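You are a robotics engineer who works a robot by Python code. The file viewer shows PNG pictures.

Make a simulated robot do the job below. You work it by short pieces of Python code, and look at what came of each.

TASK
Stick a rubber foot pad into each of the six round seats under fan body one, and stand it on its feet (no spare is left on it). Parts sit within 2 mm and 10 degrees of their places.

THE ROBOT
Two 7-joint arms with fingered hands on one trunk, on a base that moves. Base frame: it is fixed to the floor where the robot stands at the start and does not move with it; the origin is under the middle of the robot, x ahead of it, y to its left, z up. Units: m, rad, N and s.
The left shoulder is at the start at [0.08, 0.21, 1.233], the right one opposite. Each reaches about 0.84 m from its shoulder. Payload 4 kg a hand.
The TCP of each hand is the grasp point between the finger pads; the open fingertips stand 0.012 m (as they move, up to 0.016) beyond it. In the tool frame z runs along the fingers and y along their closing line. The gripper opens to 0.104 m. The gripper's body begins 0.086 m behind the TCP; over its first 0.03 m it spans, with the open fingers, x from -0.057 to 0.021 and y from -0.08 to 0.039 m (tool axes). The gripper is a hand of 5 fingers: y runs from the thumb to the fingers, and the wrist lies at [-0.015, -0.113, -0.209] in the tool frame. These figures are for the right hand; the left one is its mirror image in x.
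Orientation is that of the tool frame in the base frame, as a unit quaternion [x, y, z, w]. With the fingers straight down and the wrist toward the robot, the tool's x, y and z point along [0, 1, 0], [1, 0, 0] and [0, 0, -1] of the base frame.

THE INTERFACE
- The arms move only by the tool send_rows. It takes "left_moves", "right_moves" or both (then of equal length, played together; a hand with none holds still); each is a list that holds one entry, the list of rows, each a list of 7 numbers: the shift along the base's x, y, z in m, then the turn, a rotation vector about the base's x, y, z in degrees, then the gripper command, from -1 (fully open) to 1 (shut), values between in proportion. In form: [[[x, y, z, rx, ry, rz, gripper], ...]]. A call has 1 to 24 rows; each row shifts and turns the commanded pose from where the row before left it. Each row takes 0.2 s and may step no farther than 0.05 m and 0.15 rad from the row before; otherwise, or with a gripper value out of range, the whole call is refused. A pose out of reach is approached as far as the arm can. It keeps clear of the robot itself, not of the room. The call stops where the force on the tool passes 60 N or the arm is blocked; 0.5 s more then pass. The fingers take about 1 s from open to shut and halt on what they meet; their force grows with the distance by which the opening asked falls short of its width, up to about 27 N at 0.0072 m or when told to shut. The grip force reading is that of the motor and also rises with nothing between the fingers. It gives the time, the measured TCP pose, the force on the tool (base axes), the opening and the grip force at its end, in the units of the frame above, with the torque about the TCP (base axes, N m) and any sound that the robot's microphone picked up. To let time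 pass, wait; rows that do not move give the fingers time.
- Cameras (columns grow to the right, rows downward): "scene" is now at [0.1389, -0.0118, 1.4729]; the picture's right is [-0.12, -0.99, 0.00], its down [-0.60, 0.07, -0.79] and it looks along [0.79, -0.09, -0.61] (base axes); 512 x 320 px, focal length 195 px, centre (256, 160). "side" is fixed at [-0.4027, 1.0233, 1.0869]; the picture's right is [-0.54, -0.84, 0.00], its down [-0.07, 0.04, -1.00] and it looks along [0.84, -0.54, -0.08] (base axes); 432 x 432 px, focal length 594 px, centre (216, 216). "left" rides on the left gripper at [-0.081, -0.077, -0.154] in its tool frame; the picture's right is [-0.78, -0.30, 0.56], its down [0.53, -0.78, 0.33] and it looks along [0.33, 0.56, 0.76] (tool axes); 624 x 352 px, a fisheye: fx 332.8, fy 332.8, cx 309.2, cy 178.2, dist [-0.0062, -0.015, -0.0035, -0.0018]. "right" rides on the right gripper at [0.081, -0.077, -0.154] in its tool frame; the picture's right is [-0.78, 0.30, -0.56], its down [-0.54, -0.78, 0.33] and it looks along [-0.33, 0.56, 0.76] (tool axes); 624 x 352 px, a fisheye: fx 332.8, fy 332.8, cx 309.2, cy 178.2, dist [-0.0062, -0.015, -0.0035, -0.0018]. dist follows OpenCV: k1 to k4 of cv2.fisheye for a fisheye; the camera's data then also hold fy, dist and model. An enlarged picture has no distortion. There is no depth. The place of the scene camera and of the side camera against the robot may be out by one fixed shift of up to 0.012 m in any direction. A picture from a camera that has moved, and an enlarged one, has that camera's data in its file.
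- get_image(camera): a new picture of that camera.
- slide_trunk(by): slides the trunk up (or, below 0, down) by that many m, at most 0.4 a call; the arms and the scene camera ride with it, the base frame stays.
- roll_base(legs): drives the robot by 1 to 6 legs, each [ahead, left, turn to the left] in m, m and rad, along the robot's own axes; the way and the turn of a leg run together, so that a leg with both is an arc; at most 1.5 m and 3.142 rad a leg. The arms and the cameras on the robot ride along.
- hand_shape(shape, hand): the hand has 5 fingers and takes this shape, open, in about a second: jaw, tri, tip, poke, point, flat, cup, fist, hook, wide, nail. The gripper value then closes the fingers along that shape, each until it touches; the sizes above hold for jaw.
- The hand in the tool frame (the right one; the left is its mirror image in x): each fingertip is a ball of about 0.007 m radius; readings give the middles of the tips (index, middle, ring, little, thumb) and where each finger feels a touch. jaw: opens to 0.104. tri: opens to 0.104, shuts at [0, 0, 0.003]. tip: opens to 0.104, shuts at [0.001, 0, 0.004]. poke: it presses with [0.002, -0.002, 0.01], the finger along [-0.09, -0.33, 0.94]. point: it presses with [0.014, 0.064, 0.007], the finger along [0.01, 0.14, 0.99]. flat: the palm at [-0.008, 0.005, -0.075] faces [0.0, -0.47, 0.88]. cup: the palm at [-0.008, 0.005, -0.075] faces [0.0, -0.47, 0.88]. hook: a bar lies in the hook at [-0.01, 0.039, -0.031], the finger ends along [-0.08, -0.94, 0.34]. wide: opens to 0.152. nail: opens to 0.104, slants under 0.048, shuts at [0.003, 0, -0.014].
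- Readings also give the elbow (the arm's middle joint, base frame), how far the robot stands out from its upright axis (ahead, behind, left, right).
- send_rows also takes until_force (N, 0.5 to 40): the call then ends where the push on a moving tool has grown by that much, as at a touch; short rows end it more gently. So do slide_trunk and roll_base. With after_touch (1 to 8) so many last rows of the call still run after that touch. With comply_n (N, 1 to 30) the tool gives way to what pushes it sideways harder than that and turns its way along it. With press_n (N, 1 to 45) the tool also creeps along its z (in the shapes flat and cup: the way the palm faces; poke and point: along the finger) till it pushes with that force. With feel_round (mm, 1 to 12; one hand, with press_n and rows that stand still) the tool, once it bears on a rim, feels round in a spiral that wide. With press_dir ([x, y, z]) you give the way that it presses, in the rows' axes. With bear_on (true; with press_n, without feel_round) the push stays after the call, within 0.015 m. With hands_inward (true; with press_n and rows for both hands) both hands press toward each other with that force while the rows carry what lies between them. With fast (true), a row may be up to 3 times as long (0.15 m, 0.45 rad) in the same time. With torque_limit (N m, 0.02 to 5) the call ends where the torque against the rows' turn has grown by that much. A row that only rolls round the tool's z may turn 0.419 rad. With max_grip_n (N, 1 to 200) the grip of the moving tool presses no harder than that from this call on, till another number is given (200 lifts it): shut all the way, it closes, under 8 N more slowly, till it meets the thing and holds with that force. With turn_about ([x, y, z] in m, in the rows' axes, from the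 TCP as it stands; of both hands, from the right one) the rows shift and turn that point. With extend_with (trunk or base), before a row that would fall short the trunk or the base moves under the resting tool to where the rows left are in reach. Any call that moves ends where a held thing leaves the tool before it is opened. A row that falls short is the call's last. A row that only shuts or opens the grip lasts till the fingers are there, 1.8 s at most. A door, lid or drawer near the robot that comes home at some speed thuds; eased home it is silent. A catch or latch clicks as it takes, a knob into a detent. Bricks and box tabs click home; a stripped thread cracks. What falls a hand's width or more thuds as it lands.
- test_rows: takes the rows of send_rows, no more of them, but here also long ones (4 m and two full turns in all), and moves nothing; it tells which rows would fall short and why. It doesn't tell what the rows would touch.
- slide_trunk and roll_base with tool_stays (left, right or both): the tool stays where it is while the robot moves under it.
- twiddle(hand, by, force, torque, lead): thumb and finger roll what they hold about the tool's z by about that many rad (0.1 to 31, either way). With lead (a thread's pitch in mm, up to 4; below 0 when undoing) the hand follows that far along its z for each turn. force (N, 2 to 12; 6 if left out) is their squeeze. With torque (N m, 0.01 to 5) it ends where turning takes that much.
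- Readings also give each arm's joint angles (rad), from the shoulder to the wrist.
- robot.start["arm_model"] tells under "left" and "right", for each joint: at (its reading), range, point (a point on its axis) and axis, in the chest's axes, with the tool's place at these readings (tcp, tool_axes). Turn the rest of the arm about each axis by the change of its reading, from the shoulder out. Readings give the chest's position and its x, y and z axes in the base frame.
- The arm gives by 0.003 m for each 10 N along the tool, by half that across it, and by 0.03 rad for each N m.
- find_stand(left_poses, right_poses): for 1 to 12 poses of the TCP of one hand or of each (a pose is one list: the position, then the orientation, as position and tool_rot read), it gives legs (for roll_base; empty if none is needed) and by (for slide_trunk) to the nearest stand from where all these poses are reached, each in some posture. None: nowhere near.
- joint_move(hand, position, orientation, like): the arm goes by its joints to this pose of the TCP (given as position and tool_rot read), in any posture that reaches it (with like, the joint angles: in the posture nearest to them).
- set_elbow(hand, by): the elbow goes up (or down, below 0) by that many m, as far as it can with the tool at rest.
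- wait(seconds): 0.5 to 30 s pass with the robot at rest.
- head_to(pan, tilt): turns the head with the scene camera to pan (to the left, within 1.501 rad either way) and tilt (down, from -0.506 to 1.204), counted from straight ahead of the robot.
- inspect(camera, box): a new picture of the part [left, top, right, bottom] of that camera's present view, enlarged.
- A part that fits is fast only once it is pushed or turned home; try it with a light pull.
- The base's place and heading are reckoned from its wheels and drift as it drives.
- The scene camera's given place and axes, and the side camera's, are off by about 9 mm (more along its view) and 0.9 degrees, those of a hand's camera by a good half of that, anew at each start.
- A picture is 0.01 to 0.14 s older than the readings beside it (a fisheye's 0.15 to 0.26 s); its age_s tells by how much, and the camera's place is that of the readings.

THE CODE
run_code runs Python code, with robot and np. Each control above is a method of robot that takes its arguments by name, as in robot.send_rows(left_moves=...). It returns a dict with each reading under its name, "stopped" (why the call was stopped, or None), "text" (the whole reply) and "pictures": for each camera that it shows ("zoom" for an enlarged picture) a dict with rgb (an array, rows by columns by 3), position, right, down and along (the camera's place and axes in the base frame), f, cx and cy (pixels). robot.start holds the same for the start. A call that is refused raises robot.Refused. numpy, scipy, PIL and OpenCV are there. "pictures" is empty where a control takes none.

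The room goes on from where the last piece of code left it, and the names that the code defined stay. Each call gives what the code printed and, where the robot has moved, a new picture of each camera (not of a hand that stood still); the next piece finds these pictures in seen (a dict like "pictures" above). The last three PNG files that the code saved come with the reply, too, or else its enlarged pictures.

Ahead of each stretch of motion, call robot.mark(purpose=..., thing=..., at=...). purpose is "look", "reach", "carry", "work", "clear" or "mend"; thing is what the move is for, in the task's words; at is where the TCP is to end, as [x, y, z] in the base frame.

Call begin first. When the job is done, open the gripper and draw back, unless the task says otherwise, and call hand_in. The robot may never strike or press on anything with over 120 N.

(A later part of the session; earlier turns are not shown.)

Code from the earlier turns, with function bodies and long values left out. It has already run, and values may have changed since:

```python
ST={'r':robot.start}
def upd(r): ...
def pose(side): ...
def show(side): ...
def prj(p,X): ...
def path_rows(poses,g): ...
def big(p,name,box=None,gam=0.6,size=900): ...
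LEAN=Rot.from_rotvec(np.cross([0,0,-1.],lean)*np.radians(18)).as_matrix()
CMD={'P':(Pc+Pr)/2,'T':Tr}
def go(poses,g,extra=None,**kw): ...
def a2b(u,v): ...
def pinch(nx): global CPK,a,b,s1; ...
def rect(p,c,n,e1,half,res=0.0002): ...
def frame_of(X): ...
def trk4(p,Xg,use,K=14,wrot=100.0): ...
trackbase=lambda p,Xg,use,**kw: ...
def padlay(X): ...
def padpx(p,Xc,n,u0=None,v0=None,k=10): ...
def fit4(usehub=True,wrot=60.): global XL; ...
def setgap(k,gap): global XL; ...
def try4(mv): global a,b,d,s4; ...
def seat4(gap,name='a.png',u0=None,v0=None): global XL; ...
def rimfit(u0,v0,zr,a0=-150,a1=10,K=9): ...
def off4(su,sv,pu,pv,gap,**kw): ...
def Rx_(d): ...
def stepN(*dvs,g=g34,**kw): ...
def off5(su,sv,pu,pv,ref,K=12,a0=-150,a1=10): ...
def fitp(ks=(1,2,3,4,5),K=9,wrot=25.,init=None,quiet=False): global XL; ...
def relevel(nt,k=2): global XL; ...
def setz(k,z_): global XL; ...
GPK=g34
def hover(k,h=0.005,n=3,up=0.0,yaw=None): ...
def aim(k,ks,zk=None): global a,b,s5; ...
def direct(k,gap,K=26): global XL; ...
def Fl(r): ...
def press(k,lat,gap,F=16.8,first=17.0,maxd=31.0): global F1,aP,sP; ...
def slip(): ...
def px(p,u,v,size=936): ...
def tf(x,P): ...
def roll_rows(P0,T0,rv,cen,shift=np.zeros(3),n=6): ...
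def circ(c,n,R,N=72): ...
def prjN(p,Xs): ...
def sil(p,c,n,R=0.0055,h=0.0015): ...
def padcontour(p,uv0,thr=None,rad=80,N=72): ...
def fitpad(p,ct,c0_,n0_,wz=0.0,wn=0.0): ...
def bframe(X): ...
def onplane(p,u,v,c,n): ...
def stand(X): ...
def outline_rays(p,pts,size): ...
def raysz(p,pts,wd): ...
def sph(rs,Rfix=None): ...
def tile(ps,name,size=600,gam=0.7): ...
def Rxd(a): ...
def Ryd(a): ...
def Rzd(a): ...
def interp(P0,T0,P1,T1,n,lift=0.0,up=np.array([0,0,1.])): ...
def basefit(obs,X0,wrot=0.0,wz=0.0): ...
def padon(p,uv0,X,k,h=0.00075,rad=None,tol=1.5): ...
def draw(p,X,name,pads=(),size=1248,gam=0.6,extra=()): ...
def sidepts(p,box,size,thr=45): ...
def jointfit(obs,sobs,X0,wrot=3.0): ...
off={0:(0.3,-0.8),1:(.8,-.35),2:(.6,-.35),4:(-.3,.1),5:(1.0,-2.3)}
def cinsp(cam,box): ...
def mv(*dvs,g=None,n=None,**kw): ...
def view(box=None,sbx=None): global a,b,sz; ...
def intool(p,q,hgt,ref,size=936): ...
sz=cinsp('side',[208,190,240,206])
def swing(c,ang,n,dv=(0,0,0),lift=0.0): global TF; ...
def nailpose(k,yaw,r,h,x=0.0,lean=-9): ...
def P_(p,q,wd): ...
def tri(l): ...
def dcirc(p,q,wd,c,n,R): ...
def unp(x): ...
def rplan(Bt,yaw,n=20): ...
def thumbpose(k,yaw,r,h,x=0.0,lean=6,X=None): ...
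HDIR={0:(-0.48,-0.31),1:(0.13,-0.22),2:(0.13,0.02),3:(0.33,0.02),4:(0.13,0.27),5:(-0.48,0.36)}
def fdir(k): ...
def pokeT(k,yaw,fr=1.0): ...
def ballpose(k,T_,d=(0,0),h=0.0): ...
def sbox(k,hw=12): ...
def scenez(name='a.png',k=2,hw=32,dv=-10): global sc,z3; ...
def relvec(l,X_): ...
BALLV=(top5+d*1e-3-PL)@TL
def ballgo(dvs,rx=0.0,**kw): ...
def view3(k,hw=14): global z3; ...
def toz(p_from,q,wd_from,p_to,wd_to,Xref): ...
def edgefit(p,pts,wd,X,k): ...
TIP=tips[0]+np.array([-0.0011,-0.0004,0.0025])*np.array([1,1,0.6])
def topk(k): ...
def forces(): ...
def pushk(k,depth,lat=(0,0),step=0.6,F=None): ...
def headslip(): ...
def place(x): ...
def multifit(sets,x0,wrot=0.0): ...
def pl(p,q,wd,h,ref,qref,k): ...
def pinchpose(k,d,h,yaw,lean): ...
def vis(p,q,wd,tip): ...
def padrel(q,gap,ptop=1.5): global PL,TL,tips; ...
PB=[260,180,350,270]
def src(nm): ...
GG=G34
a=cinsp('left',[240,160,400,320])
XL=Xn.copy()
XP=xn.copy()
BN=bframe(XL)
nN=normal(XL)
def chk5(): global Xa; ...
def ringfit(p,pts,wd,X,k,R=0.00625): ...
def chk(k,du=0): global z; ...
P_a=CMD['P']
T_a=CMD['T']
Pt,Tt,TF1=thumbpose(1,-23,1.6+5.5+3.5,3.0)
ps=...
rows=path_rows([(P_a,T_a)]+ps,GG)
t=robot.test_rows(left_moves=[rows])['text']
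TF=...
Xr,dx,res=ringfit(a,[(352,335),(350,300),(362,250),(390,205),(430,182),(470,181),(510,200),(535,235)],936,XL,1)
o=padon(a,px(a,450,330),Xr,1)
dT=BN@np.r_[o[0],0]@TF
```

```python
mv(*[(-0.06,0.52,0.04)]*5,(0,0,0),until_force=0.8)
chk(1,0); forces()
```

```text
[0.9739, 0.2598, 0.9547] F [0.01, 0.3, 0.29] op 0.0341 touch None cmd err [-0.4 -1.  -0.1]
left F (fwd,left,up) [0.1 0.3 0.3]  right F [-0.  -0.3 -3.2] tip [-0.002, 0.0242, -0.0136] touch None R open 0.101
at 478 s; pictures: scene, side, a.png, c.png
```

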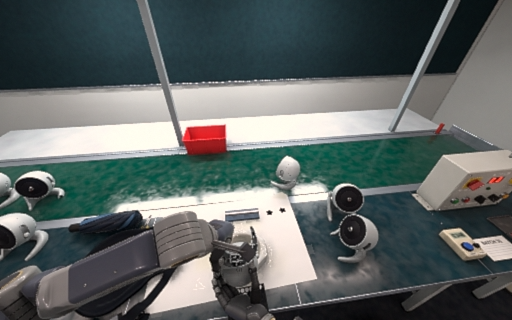

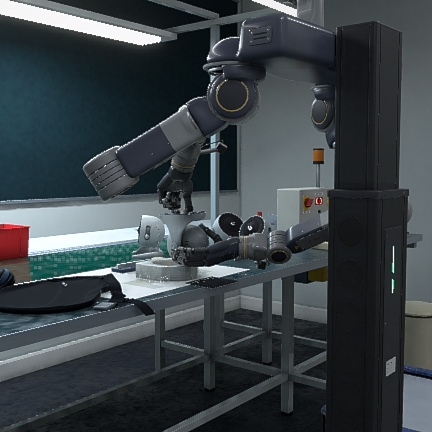

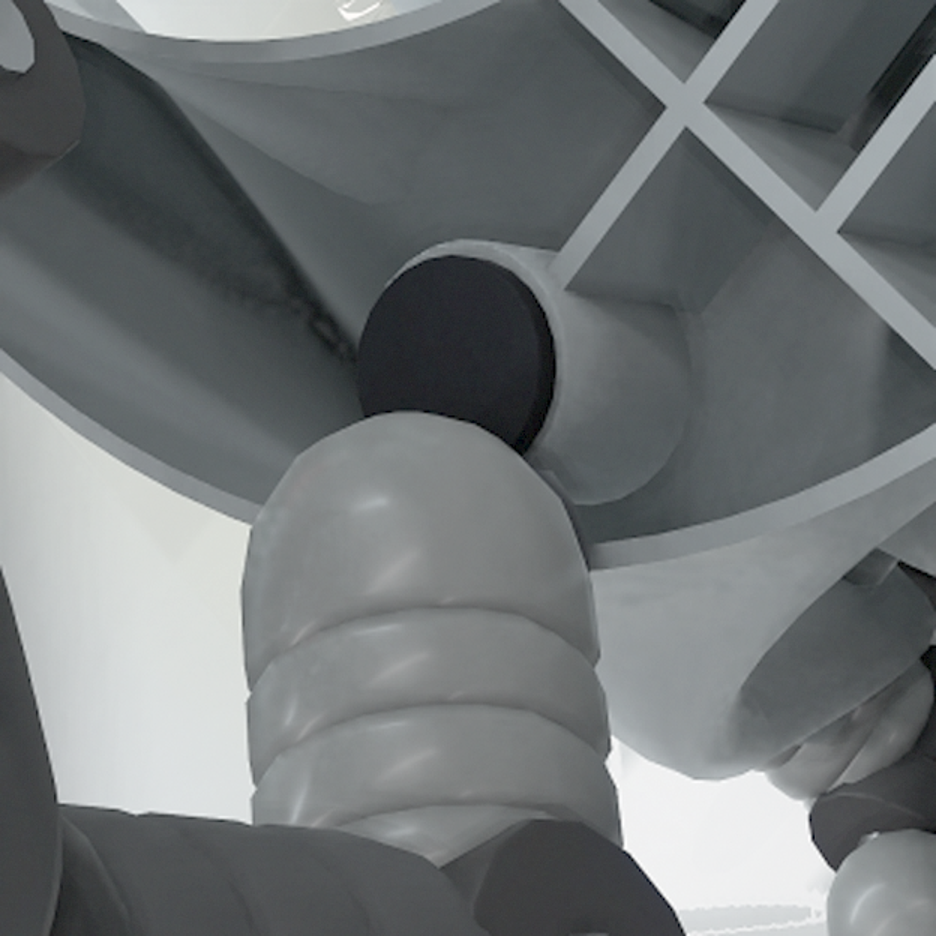

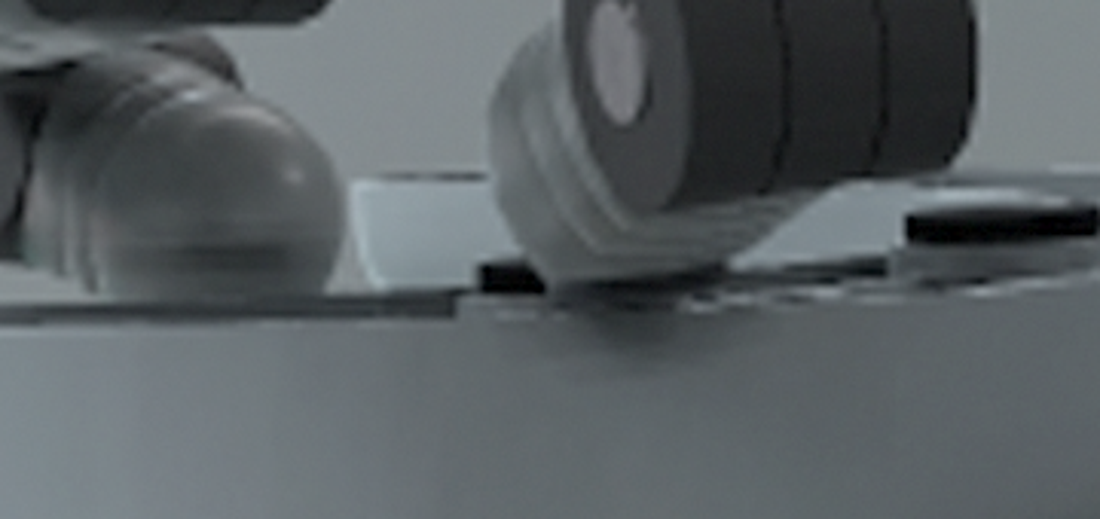

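```python
Xr,dx,res=ringfit(a,[(392,280),(420,252),(460,239),(500,245),(535,270),(558,310),(567,360),(560,410)],936,XL,1); print(dx,res)
o=padon(a,px(a,455,360),Xr,1); print('pad1',o[:3]); off[1]=o[0]
print(HDIR,TIP,BALLV,GPK); print(LEAN)
b=cinsp('left',[290,60,430,280]); big(b,'b.png',size=1100,gam=0.55)
for s_ in ('left','right'):
    print([ (np.round(j['range'],2)) for j in robot.start['arm_model'][s_]['joints']] if 'joints' in robot.start['arm_model'][s_] else robot.start['arm_model'][s_])
show('left'); print({k:v for k,v in ST['r'].items() if 'chest' in k or 'base' in k or 'trunk' in k})
```

```text
[ 1.84 -1.73] [-0.16  0.02  0.03  0.05  0.03 -0.05 -0.08 -0.02]
pad1 (array([-0.16,  0.09]), 47, np.float64(0.04))
{0: (-0.48, -0.31), 1: (0.13, -0.22), 2: (0.13, 0.02), 3: (0.33, 0.02), 4: (0.13, 0.27), 5: (-0.48, 0.36)} [-0.0033 -0.0022  0.0034] [-0.0028  0.0007  0.0057] 0.34615384615384603
[[ 0.9922  0.0179 -0.1232]
 [ 0.0179  0.9588  0.2834]
 [ 0.1232 -0.2834  0.9511]]
{'at': [0.33475, 0.55048, -0.08465, 2.10696, 0.21363, -2.01236, -0.09233], 'range': [[-1.8675, 1.8675], [-1.15192, 2.16421], [-2.56563, 2.56563], [0.03491, 2.56563], [-2.86234, 2.86234], [-2.00713, 2.00713], [-3.00197, 3.00197]], 'point': [[0.0772, 0.2096, 0.0703], [0.0774, 0.2096, 0.0003], [0.122, 0.2251, -0.0763], [0.2096, 0.2573, -0.2655], [0.2366, 0.2602, -0.1713], [0.3303, 0.2772, 0.0092], [0.3726, 0.2772, -0.0466]], 'axis': [[-0.0021, -0.0003, 1.0], [0.3285, -0.9445, 0.0004], [-0.4959, -0.1721, 0.8512], [0.2593, -0.9648, -0.044], [-0.4591, -0.0831, -0.8845], [0.0734, -0.9958, 0.0554], [-0.6043, -0.0002, 0.7967]], 'slides': [False, False, False, False, False, False, False], 'tcp': [0.4444, 0.2622, -0.1997], 'tool_axes': [[0.0001, 1.0, 0.0003], [1.0, -0.0001, 0.0031], [0.0031, 0.0003, -1.0]]}
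{'at': [-0.10315, 0.27122, -0.07278, 2.0382, -0.08866, -1.66976, 0.14155], 'range': [[-1.8675, 1.8675], [-1.15192, 2.16421], [-2.56563, 2.56563], [0.03491, 2.56563], [-2.86234, 2.86234], [-2.00713, 2.00713], [-3.00197, 3.00197]], 'point': [[0.0772, -0.2104, 0.0702], [0.0774, -0.2104, 0.0002], [0.1015, -0.2079, -0.0865], [0.139, -0.2055, -0.2941], [0.1952, -0.194, -0.2146], [0.3432, -0.1654, -0.077], [0.3855, -0.1654, -0.1328]], 'axis': [[0.0021, 0.0003, -1.0], [0.1029, -0.9947, -0.0001], [0.2685, 0.0279, -0.9629], [0.1723, -0.9849, 0.0195], [0.7251, 0.1402, 0.6742], [0.1126, -0.99, 0.0849], [0.6044, 0.0004, -0.7967]], 'slides': [False, False, False, False, False, False, False], 'tcp': [0.4573, -0.1503, -0.2859], 'tool_axes': [[-0.0001, 1.0, 0.0004], [1.0, 0.0001, 0.0032], [0.0032, 0.0004, -1.0]]}
left {'position': [0.9739, 0.2598, 0.9547], 'tool_rot': [0.718, 0.694, -0.046, -0.04], 'wrist_force': [0.1, 0.6, -0.6], 'mean force': [0.01, 0.3, 0.29], 'ft_torque': [0.0, 0.01, 0.0], 'opening': 0.0341, 'grip_force': 0.1, 'shape': 'nail', 'fingertips': [[-0.002, 0.0242, -0.0136], [0.0078, -0.0035, -0.0469], [0.0245, -0.0065, -0.056], [0.0362, -0.0082, -0.0621], [-0.0015, -0.0248, -0.0149]], 'joint angles': [0.581, 1.037, -1.482, 2.077, 0.677, -1.604, 0.981], 'elbow': [0.7709, 0.5382, 1.0726]}
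{'trunk travel left (down, up)': [-0.604, 0.236], 'chest position': [0.6132, 0.1014, 1.2284], 'chest axes': [[0.9528, 0.3036, -0.0017], [-0.3036, 0.9528, -0.0005], [0.0015, 0.001, 1.0]]}
at 478 s; pictures: b.png
```

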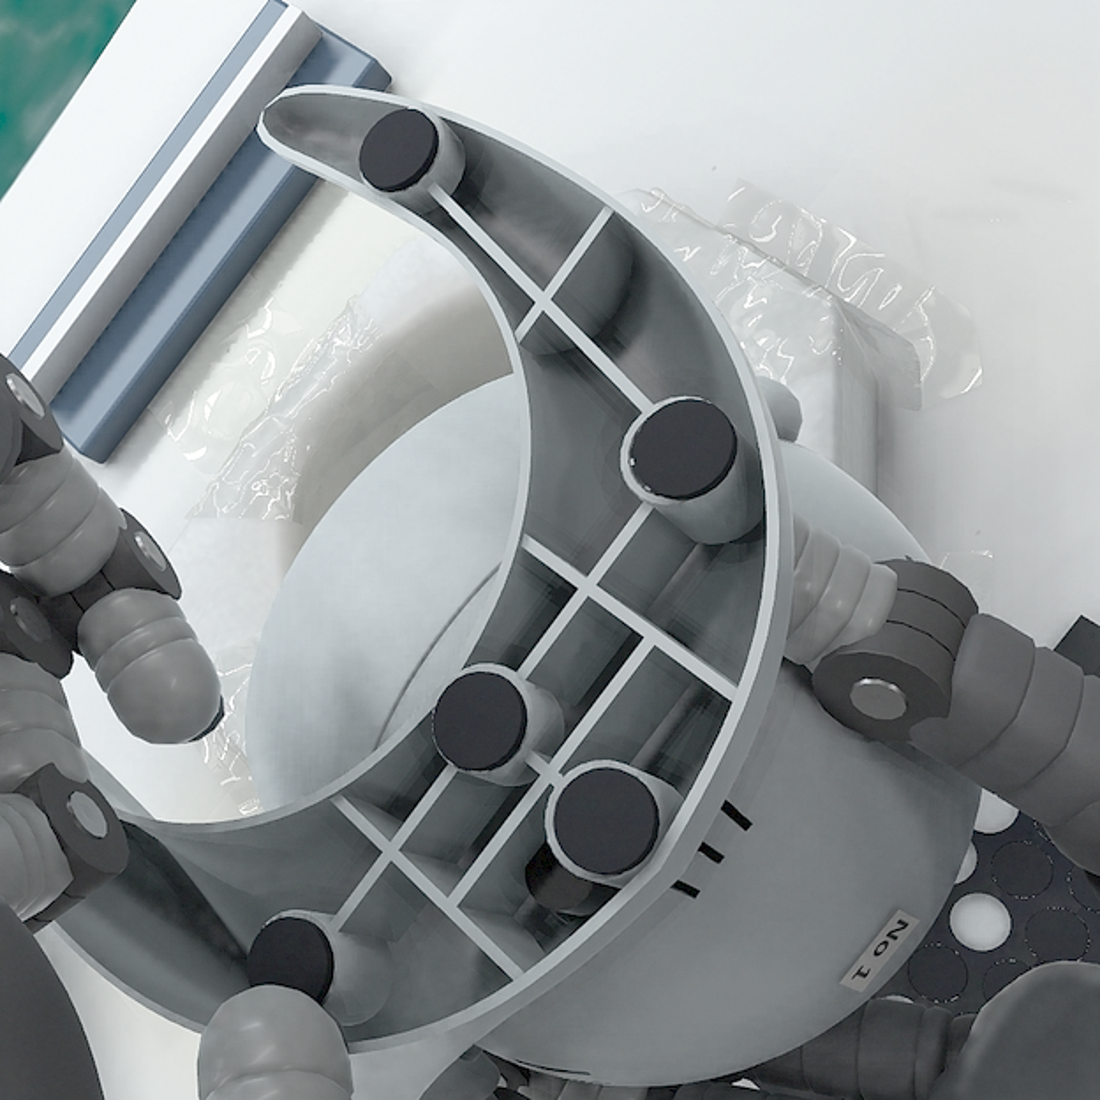

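```python
Xb,xb=multifit([(b,1100,{8:(543,302),7:(587,587),10:(652,639),9:(549,776),6:(389,852),11:(450,909),(5,-0.3,0.4,1.5):(397,150),(4,-1.1,-0.15,1.5):(683,445),(2,-0.2,0.3,1.5):(478,719),(3,-0.5,-0.3,1.5):(606,818)},0.3,False)],XP,wrot=1.0)
for k,q in {5:(398,150),4:(684,446),2:(480,720),3:(606,820)}.items(): print(k,padon(b,px(b,*q,1100),Xb,k)[:3])
YP=-40
Tp=pokeT(2,YP,0.8)@Rxd(-5); Pp,_=ballpose(2,Tp,d=off[2],h=26)
P_a=CMD['P']; T_a=CMD['T']
ps=[(P_a+TF@np.array(d)*1e-3,T_a) for d in [(0,-0.5,0),(0,-1.2,-0.5),(0,-2,-2),(0,-2.5,-6),(0,-2.5,-12)]]
ps+=interp(ps[-1][0],T_a,Pp,Tp,10,lift=0.006)
rows=path_rows([(P_a,T_a)]+ps,GG); print(len(rows),np.abs(np.array(rows)[:,3:6]).max())
t=robot.test_rows(left_moves=[rows])['text']; print(t)
if t.startswith('every row'):
    robot.mark(purpose='reach',thing='rubber foot pad',at=list(map(float,Pp)))
    go(ps,GG); upd(robot.hand_shape(shape='poke',hand='left')); show('left')
    TF=BN@np.diag([1,1,-1.])
    SBX=sbox(2,hw=16); view(box=PB)
```

```text
seat3 [975.7 -90.7 966.3] yaw,pitch(front down +),roll(right down +) [21.2  1.8  0.7] shifts [] rms 0.75 max 1.8
5 (array([-0.12,  0.18]), 70, np.float64(0.06))
4 (array([-0.81, -0.38]), 64, np.float64(0.07))
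2 (array([-0.21,  0.29]), 69, np.float64(0.02))
3 (array([-0.46, -0.26]), 72, np.float64(0.04))
15 4.72845911839056
every row is in reach
left fingertips at the last pose, as now bent (base frame): [[0.988, 0.22, 1.023], [0.955, 0.244, 1.041], [0.954, 0.262, 1.047], [0.955, 0.274, 1.051], [0.945, 0.235, 1.003]]
left {'position': [0.973, 0.2261, 1.0006], 'tool_rot': [0.796, 0.565, 0.101, 0.192], 'wrist_force': [-0.8, 0.0, -0.3], 'ft_torque': [0.03, 0.01, 0.02], 'opening': 0.0, 'grip_force': 0.1, 'shape': 'poke', 'fingertips': [[-0.0017, 0.0029, 0.0036], [0.0092, -0.003, -0.045], [0.0249, -0.0067, -0.0531], [0.038, -0.0091, -0.0552], [-0.0106, -0.0004, -0.0393]], 'joint angles': [1.025, 0.911, -1.845, 2.344, 0.237, -0.981, 0.812], 'elbow': [0.6598, 0.5609, 1.0453]}
[0.9731, 0.2261, 1.0006] F [-0.07, 0.14, -0.27] op 0.0 touch None cmd err [-0.7 -0.8 -1. ]
at 483 s; pictures: scene, left, side, a.png, c.png
```

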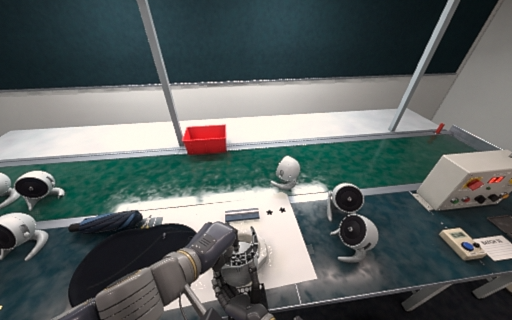

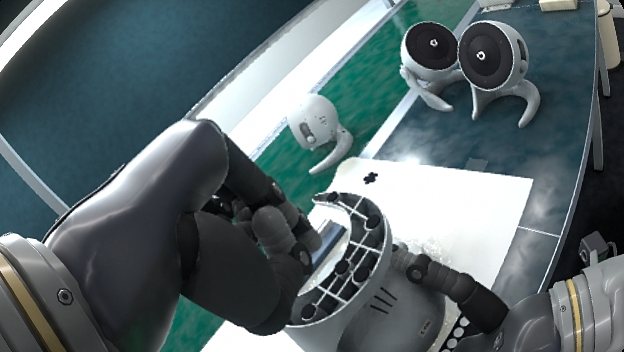

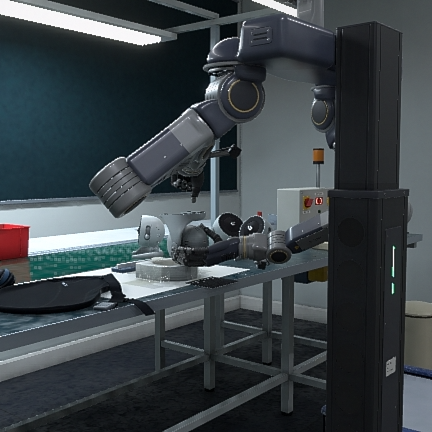

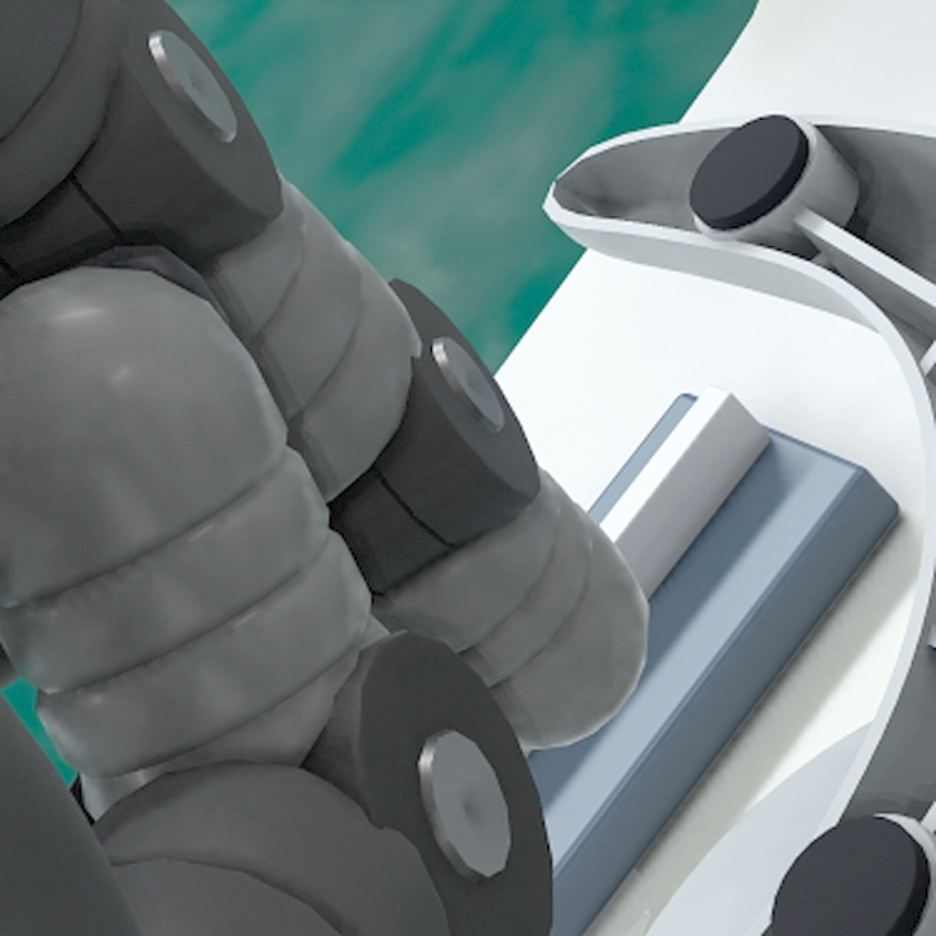

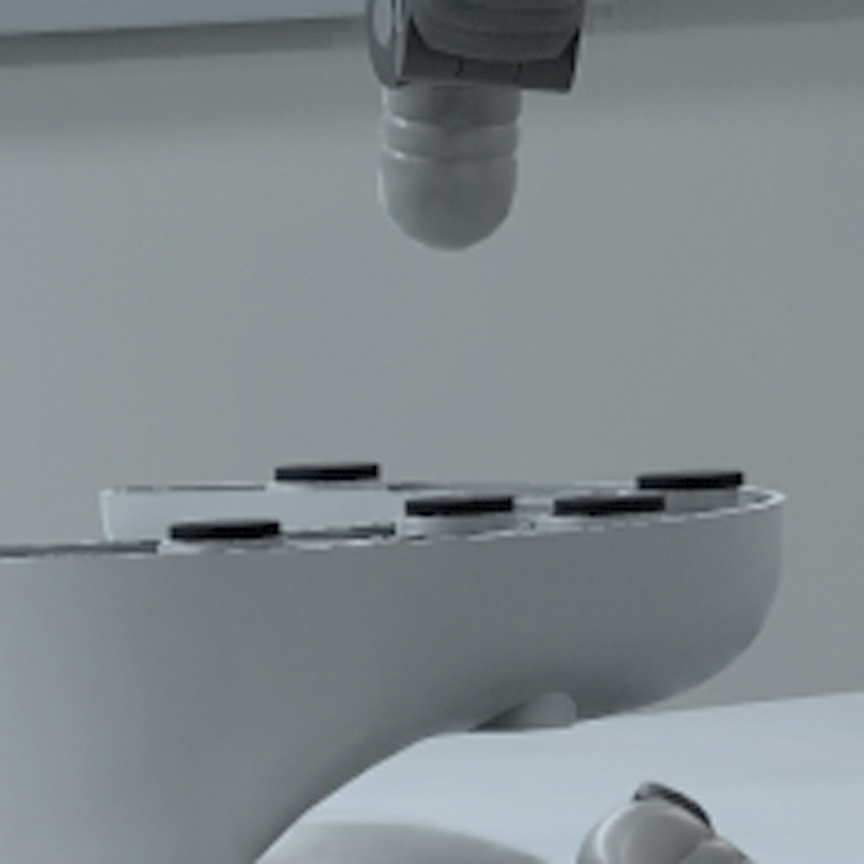

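```python
GG=1
robot.mark(purpose='reach',thing='rubber foot pad',at=list(map(float,CMD['P']-[0,0,0.016])))
ps=interp(CMD['P'],CMD['T'],CMD['P']-[0,0,0.016],CMD['T'],5); ps+=[ps[-1]]*9
rr_=[[0,0,0,0,0,0,1]]*2+[[0,0,-0.0003,0,0,0,1]]*11+[[0,0,0,0,0,0,1]]
r=go(ps,GG,extra=rr_,until_force=1.3,max_grip_n=200); print(r['text'][:300])
view(box=PB); forces(); show('right')
```

```text
STOPPED: stopped in row 9 (right hand): the force on the tool changed by as much as was asked; the commanded pose now lies on the row's line, as far along as the tool got
clock: 485.4
left_position: [0.9739, 0.2266, 0.9844]
left_tool_rot: [0.796, 0.565, 0.101, 0.192]
left_wrist_force: [0.0, -0.2, -1.0]
left_ft_torque: [-0.03, 0.0, -0.02]
left_opening: 0.0
left_grip_force: 0.1
left_shape: poke
left_fingertips: [[-0.003, -0.0008, 0.0034], [0.0095, -0.004, -0.047], [0.0
[0.9739, 0.2265, 0.9845] F [0.27, -0.24, 0.29] op 0.0 touch None cmd err [-0.  -0.1 -0.1]
left F (fwd,left,up) [ 0.2 -0.3  0.3]  right F [-0.1  0.2 -2.1] tip [-0.003, -0.0008, 0.0034] touch None R open 0.1009
right {'position': [0.9805, 0.2302, 0.8942], 'tool_rot': [-0.313, 0.41, -0.137, 0.846], 'wrist_force': [0.8, 0.4, -2.5], 'mean force': [-0.23, 0.16, -2.13], 'ft_torque': [-0.02, -0.01, -0.04], 'opening': 0.1009, 'grip_force': 27.0, 'shape': 'wide', 'fingertips': [[0.0084, 0.068, -0.0035], [-0.0094, 0.0621, 0.003], [-0.03, 0.0607, -0.0017], [-0.0432, 0.0566, -0.0194], [0.003, -0.0471, 0.0025]], 'touch': [[0.0083, 0.064, -0.0037], [-0.0097, 0.0607, 0.0023], None, None, [0.004, -0.0429, -0.0048]], 'joint angles': [0.356, -0.599, -0.527, 1.642, 2.059, -0.565, 1.328], 'elbow': [0.5691, -0.0775, 0.9896]}
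at 486 s; pictures: scene, left, side, a.png, c.png
```

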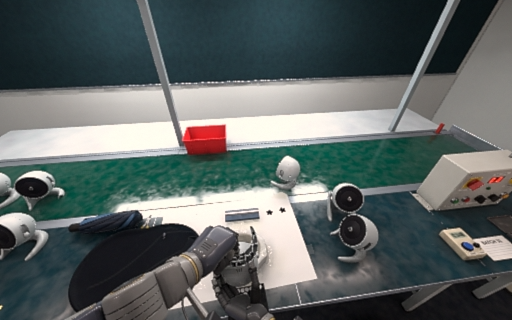

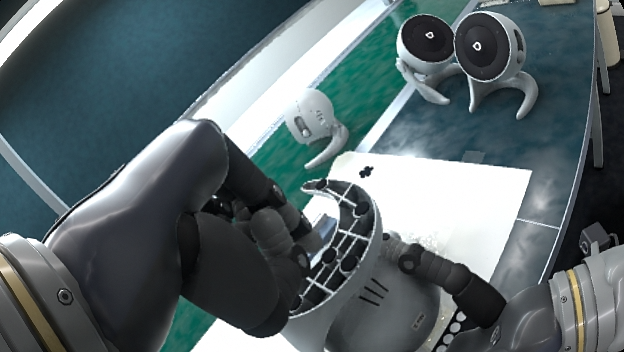

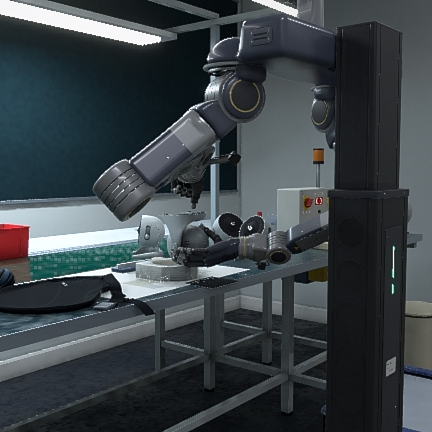

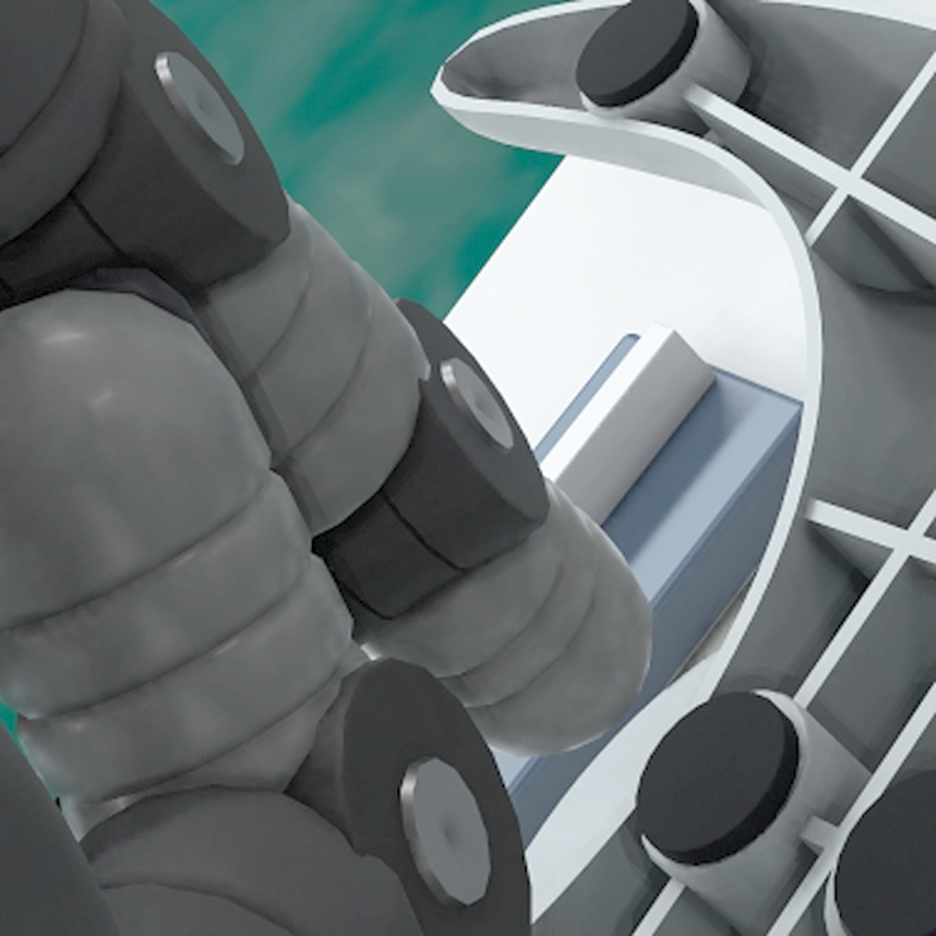

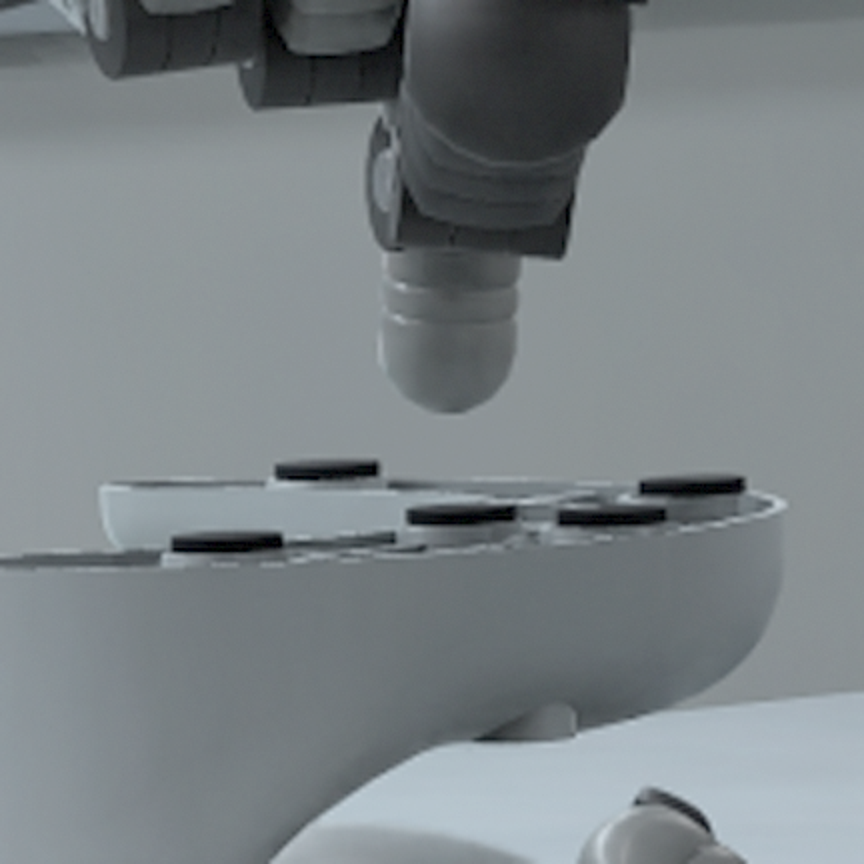

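```python
d,res=relvec([(a,(711,771),(546,649),936),(sz,(462,509),(449,344),864)],XL[2]+nN*0.0015); print(np.round(d@BN,2),res)
PL,TL=pose('left'); print('ball read from seat', np.round((PL+TL@np.array(ST['r']['left_fingertips'][0])-XL[2])@BN*1e3,1))
print('finger dir (fwd,left,up)',np.round(TL@np.array([0.09,-0.33,0.94])@BN,2))
q=np.array(prj(a,PL+TL@BALLV))*936/a['rgb'].shape[1]; print(q, a['f']*0.007/np.linalg.norm(PL+TL@BALLV-a['position'])*936/a['rgb'].shape[1])
```

```text
[-0.71  2.01 16.25] [-0.43 -0.08  0.35  0.31]
ball read from seat [ 1.2 -1.1 18.5]
finger dir (fwd,left,up) [ 0.1  -0.04 -0.99]
[568.3161 603.1194] 117.57457583404714
at 486 s; pictures: none, as the robot has not moved
```

```python
TF=BN@np.diag([1,1,-1.])
ballgo([(0.2,-0.6,2.2),(0.2,-0.6,2.6),(0.1,-0.3,1.6),(0,0,0.6),(0,0,0)])
view3(2); forces()
```

```text
[0.9747, 0.2255, 0.978] F [0.36, 0.33, 0.01] op 0.0 touch None cmd err [-0.1  0.2 -0.6]
left F (fwd,left,up) [0.5 0.2 0. ]  right F [-0.1 -0.1 -2.6] tip [-0.003, -0.0008, 0.0034] touch None R open 0.1007
at 488 s; pictures: scene, left, side, a.png, c.png, b.png
```

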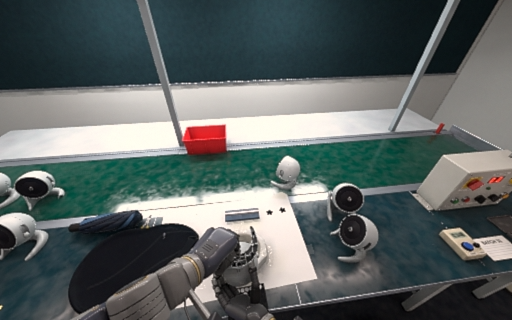

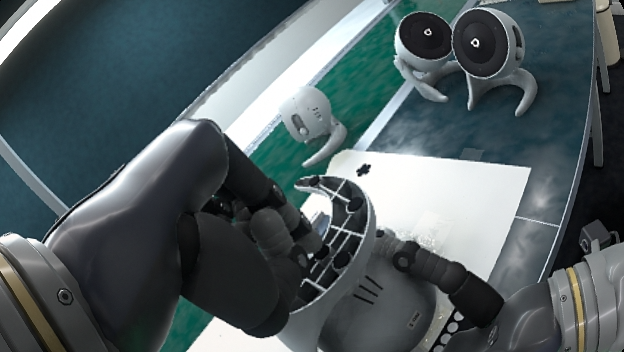

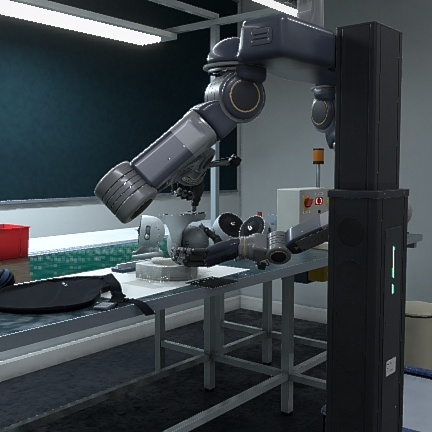

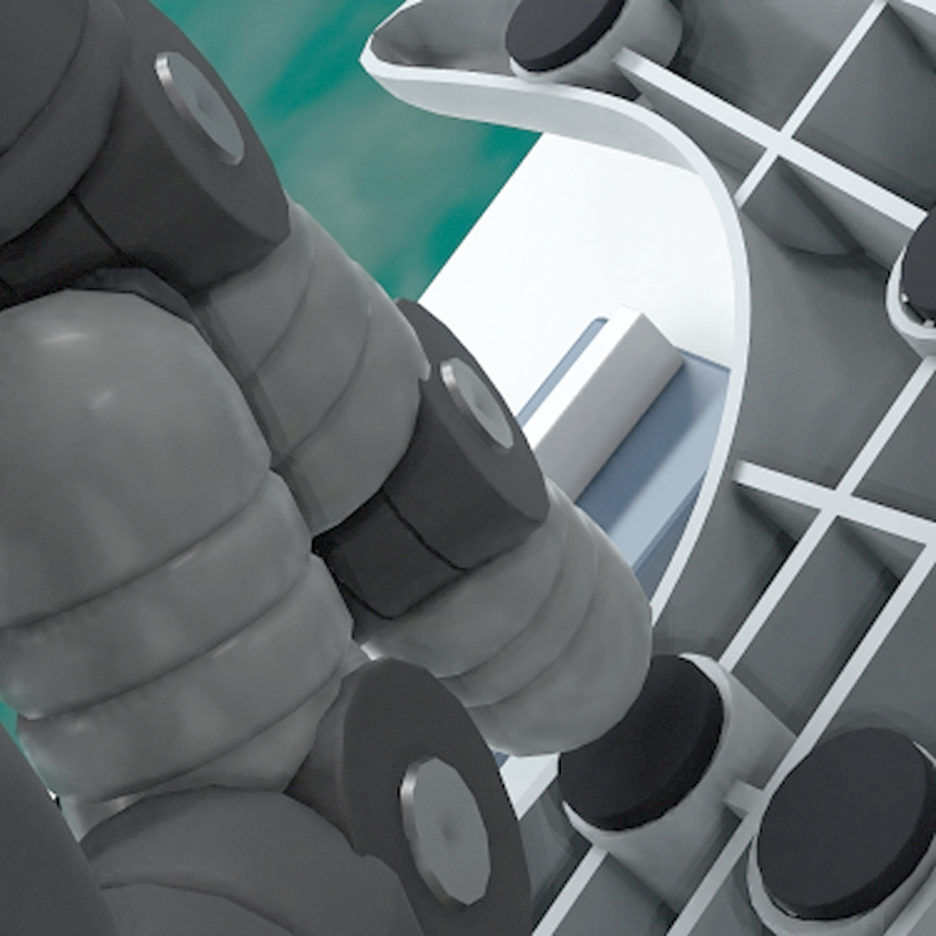

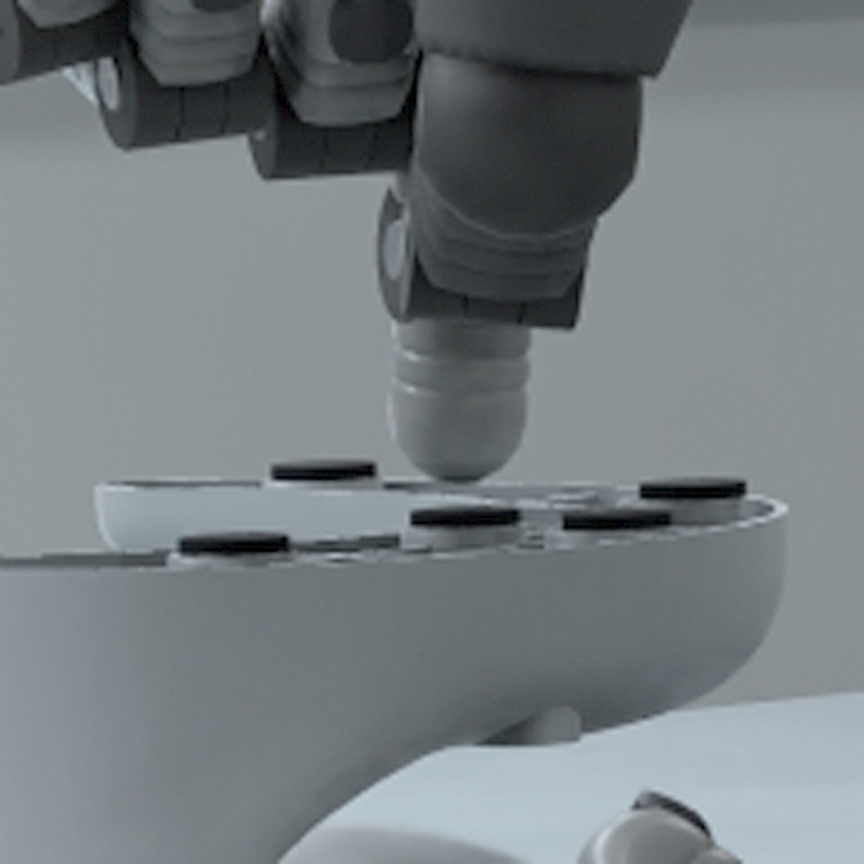

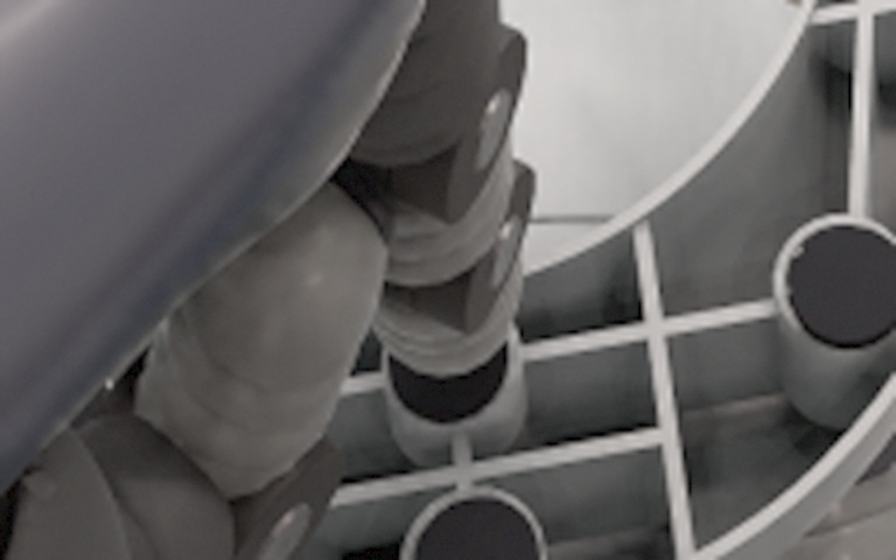

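```python
robot.mark(purpose='work',thing='rubber foot pad',at=list(map(float,CMD['P']-[0,0,0.015])))
ballgo([(-0.1,0,0.8),(-0.1,0,0.8),(-0.1,0,0.6)]+[(0,0,0.35)]*8,until_force=0.8); forces()
P_touch=CMD['P'].copy()
HDIR[2]=(0.15,0.0)
pushk(2,8,step=0.6,F=9.5)
print('travel',np.round((CMD['P']-P_touch)@TF*1e3,1))
view3(2); forces(); headslip()
```

```text
STOPPED: stopped in row 9 (left hand): the force on the tool changed by as much as was asked; the commanded pose now lies on the row's line, as far along as the tool got
STOP stopped in row 9 (left hand): the force on the tool changed by as much as was asked; the commanded pose now lies on the row's line, as far along as the tool got
left F (fwd,left,up) [-1.   0.4  0.3]  right F [-0.1 -1.1 -3.2] tip [-0.0025, 0.0017, 0.0038] touch [-0.0016, -0.0012, 0.0084] R open 0.1011
STOPPED: stopped in row 16 (left hand): the force on the tool changed by as much as was asked; the commanded pose now lies on the row's line, as far along as the tool got
STOP stopped in row 16 (left hand): the force on the tool changed by as much as was asked; the commanded pose now lies on the row's line, as far along as the tool got
left F (fwd,left,up) [-1.5  0.9  9. ]  right F [ 0.5 -0.9 -3.3] tip [-0.0017, 0.0014, 0.0033] touch [-0.0019, -0.0014, 0.0078] R open 0.1015
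travel [ 0.5 -0.3  3.9]
[0.9741, 0.2253, 0.9713] F [-0.63, 0.37, 3.65] op 0.0 touch [[-0.0014, -0.0019, 0.0058], None, None, None, None] cmd err [-0.1  0.1 -0.2]
left F (fwd,left,up) [-0.5  0.6  3.6]  right F [-0.4 -0.2 -3.9] tip [-0.0018, 0.0001, 0.0031] touch [-0.0014, -0.0019, 0.0058] R open 0.1014
head in right picture moved px [-16 -10] 0.86 (about 4.5 px a mm)
at 494 s; pictures: scene, left, side, a.png, c.png, b.png
```

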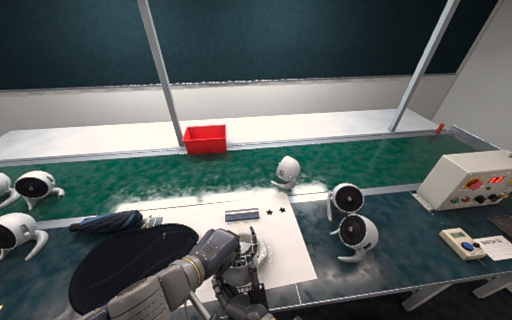

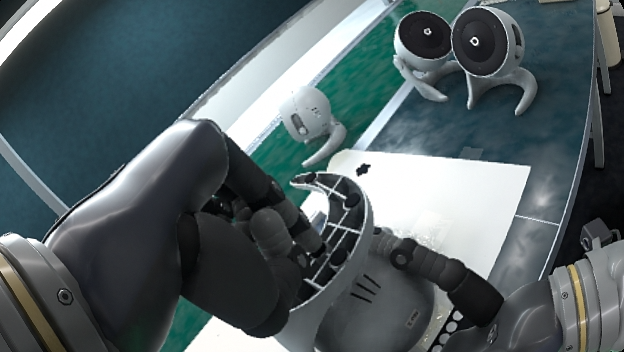

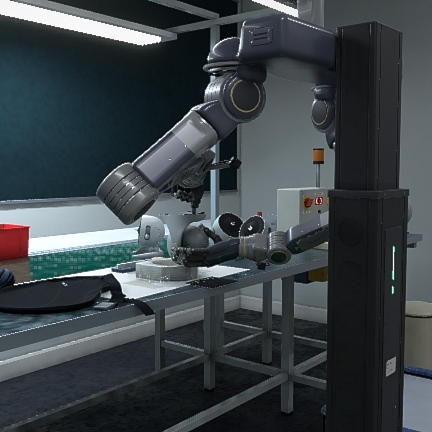

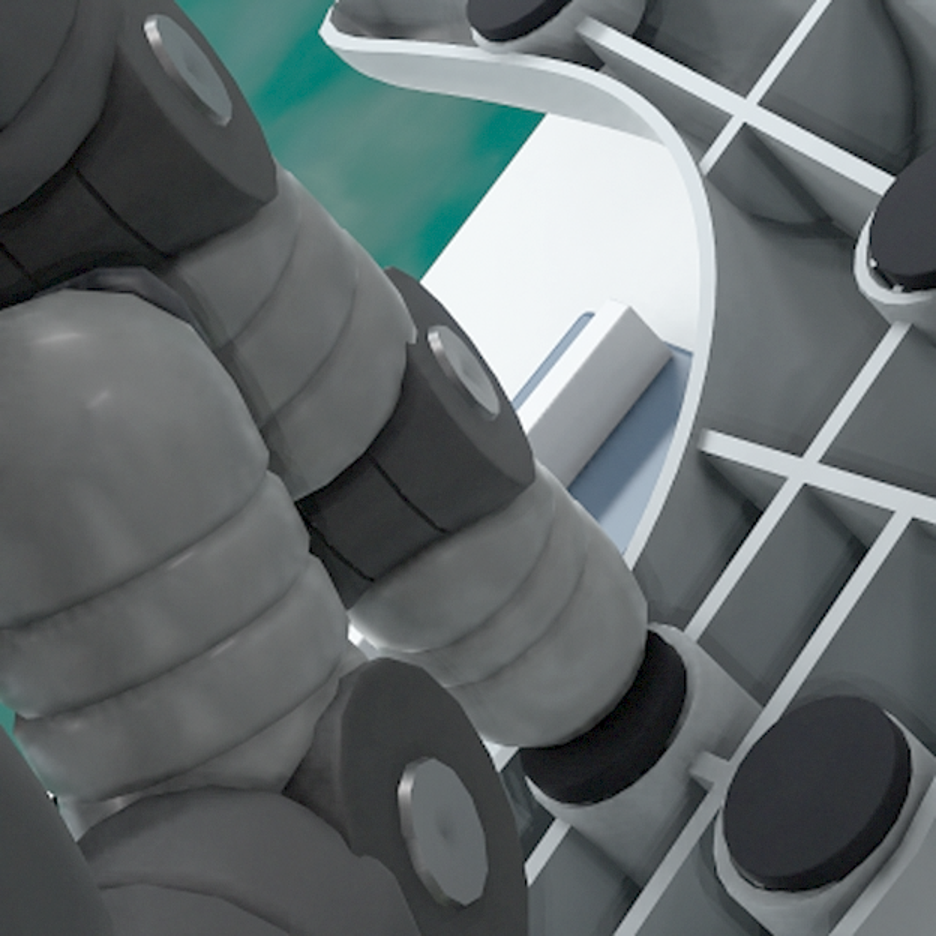

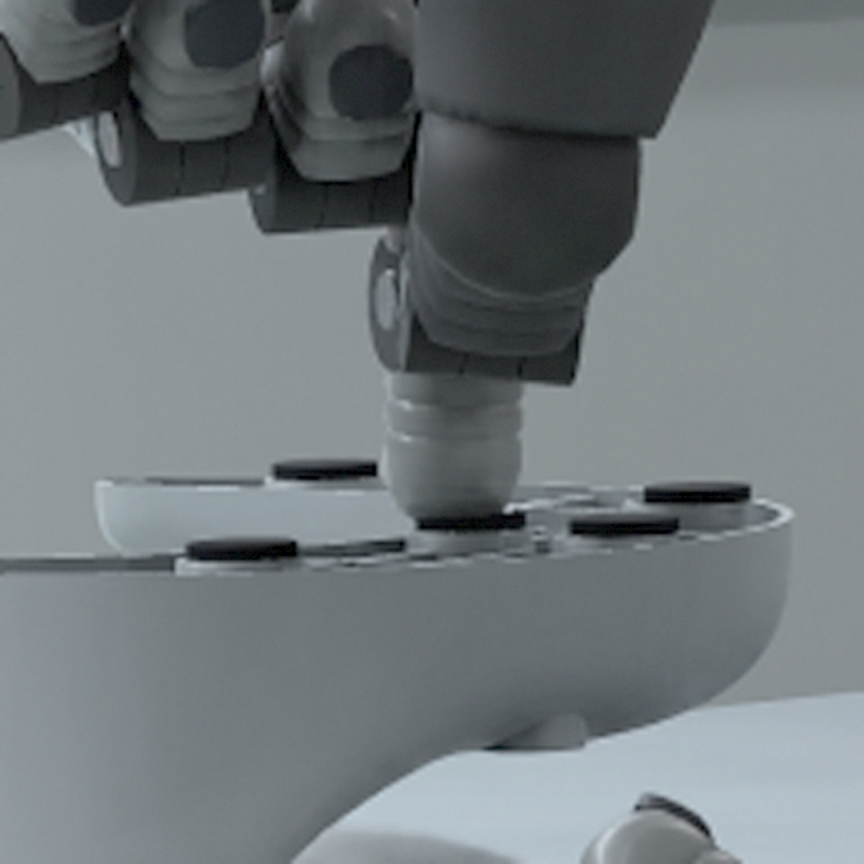

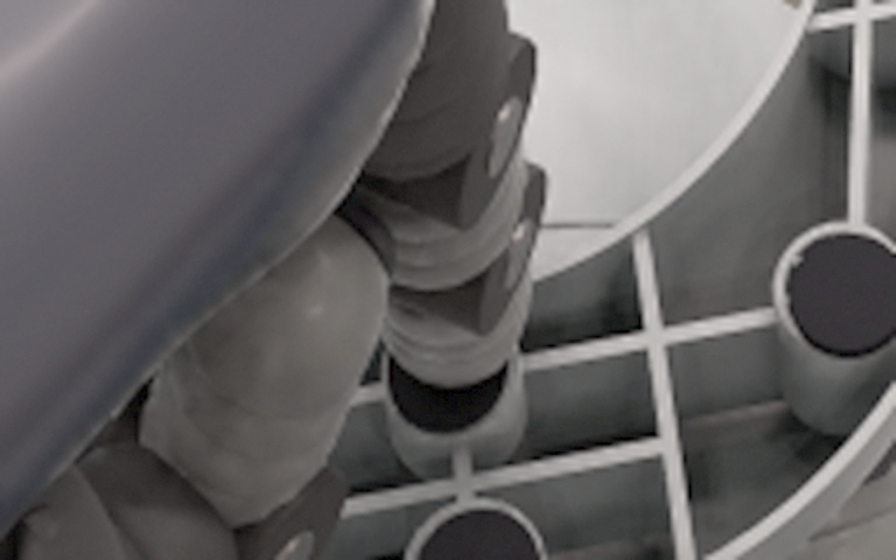

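```python
def press(k,depth,target=20.,hold=5):
    """plain rows down the line through the cradle contact, topped up once, held, then back the same way"""
    dv=np.array([HDIR[k][0],HDIR[k][1],1.0]); n=int(np.ceil(depth/0.85)); tot=depth
    r=ballgo([dv*depth/n]*n+[(0,0,0)]*3,until_force=26); forces()
    f=float(np.array(r['left_mean force'])@nN) if 'left_mean force' in r else 0
    if not r['stopped'] and 8<f<target-1:
        more=min(5,(target-f)/1.25); n=int(np.ceil(more/0.8)); tot+=more
        r=ballgo([dv*more/n]*n+[(0,0,0)]*hold,until_force=12); forces()
    elif not r['stopped'] and f>=target-1:
        r=ballgo([(0,0,0)]*hold); forces()
    return tot,dv
tot,dv=press(2,12.0)
back=tot+3.0
ballgo([-dv*back/14]*14+[(0,0,-0.6),(0,0,-1.0),(0,0,-1.4),(0,0,0)])
print(tot); view3(2); forces(); headslip()
```

```text
left F (fwd,left,up) [-3.   0.4 20. ]  right F [ 0.4 -1.1 -7.9] tip [-0.0015, 0.0014, 0.0026] touch [-0.0021, 0.002, 0.009] R open 0.1013
left F (fwd,left,up) [-1.9  0.2 19.9]  right F [-0.9 -0.2 -8.9] tip [-0.003, -0.001, 0.0018] touch [-0.0044, -0.0001, 0.0092] R open 0.1012
12.0
[0.9753, 0.2238, 0.9774] F [-0.39, -0.15, -0.35] op 0.0 touch None cmd err [ 1.  -1.7 -0.3]
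left F (fwd,left,up) [-0.4 -0.  -0.4]  right F [ 0.1 -0.  -3.5] tip [-0.0017, -0.0003, 0.0024] touch None R open 0.1007
head in right picture moved px [-28 -15] 0.77 (about 4.5 px a mm)
at 504 s; pictures: scene, left, side, a.png, c.png, b.png
```

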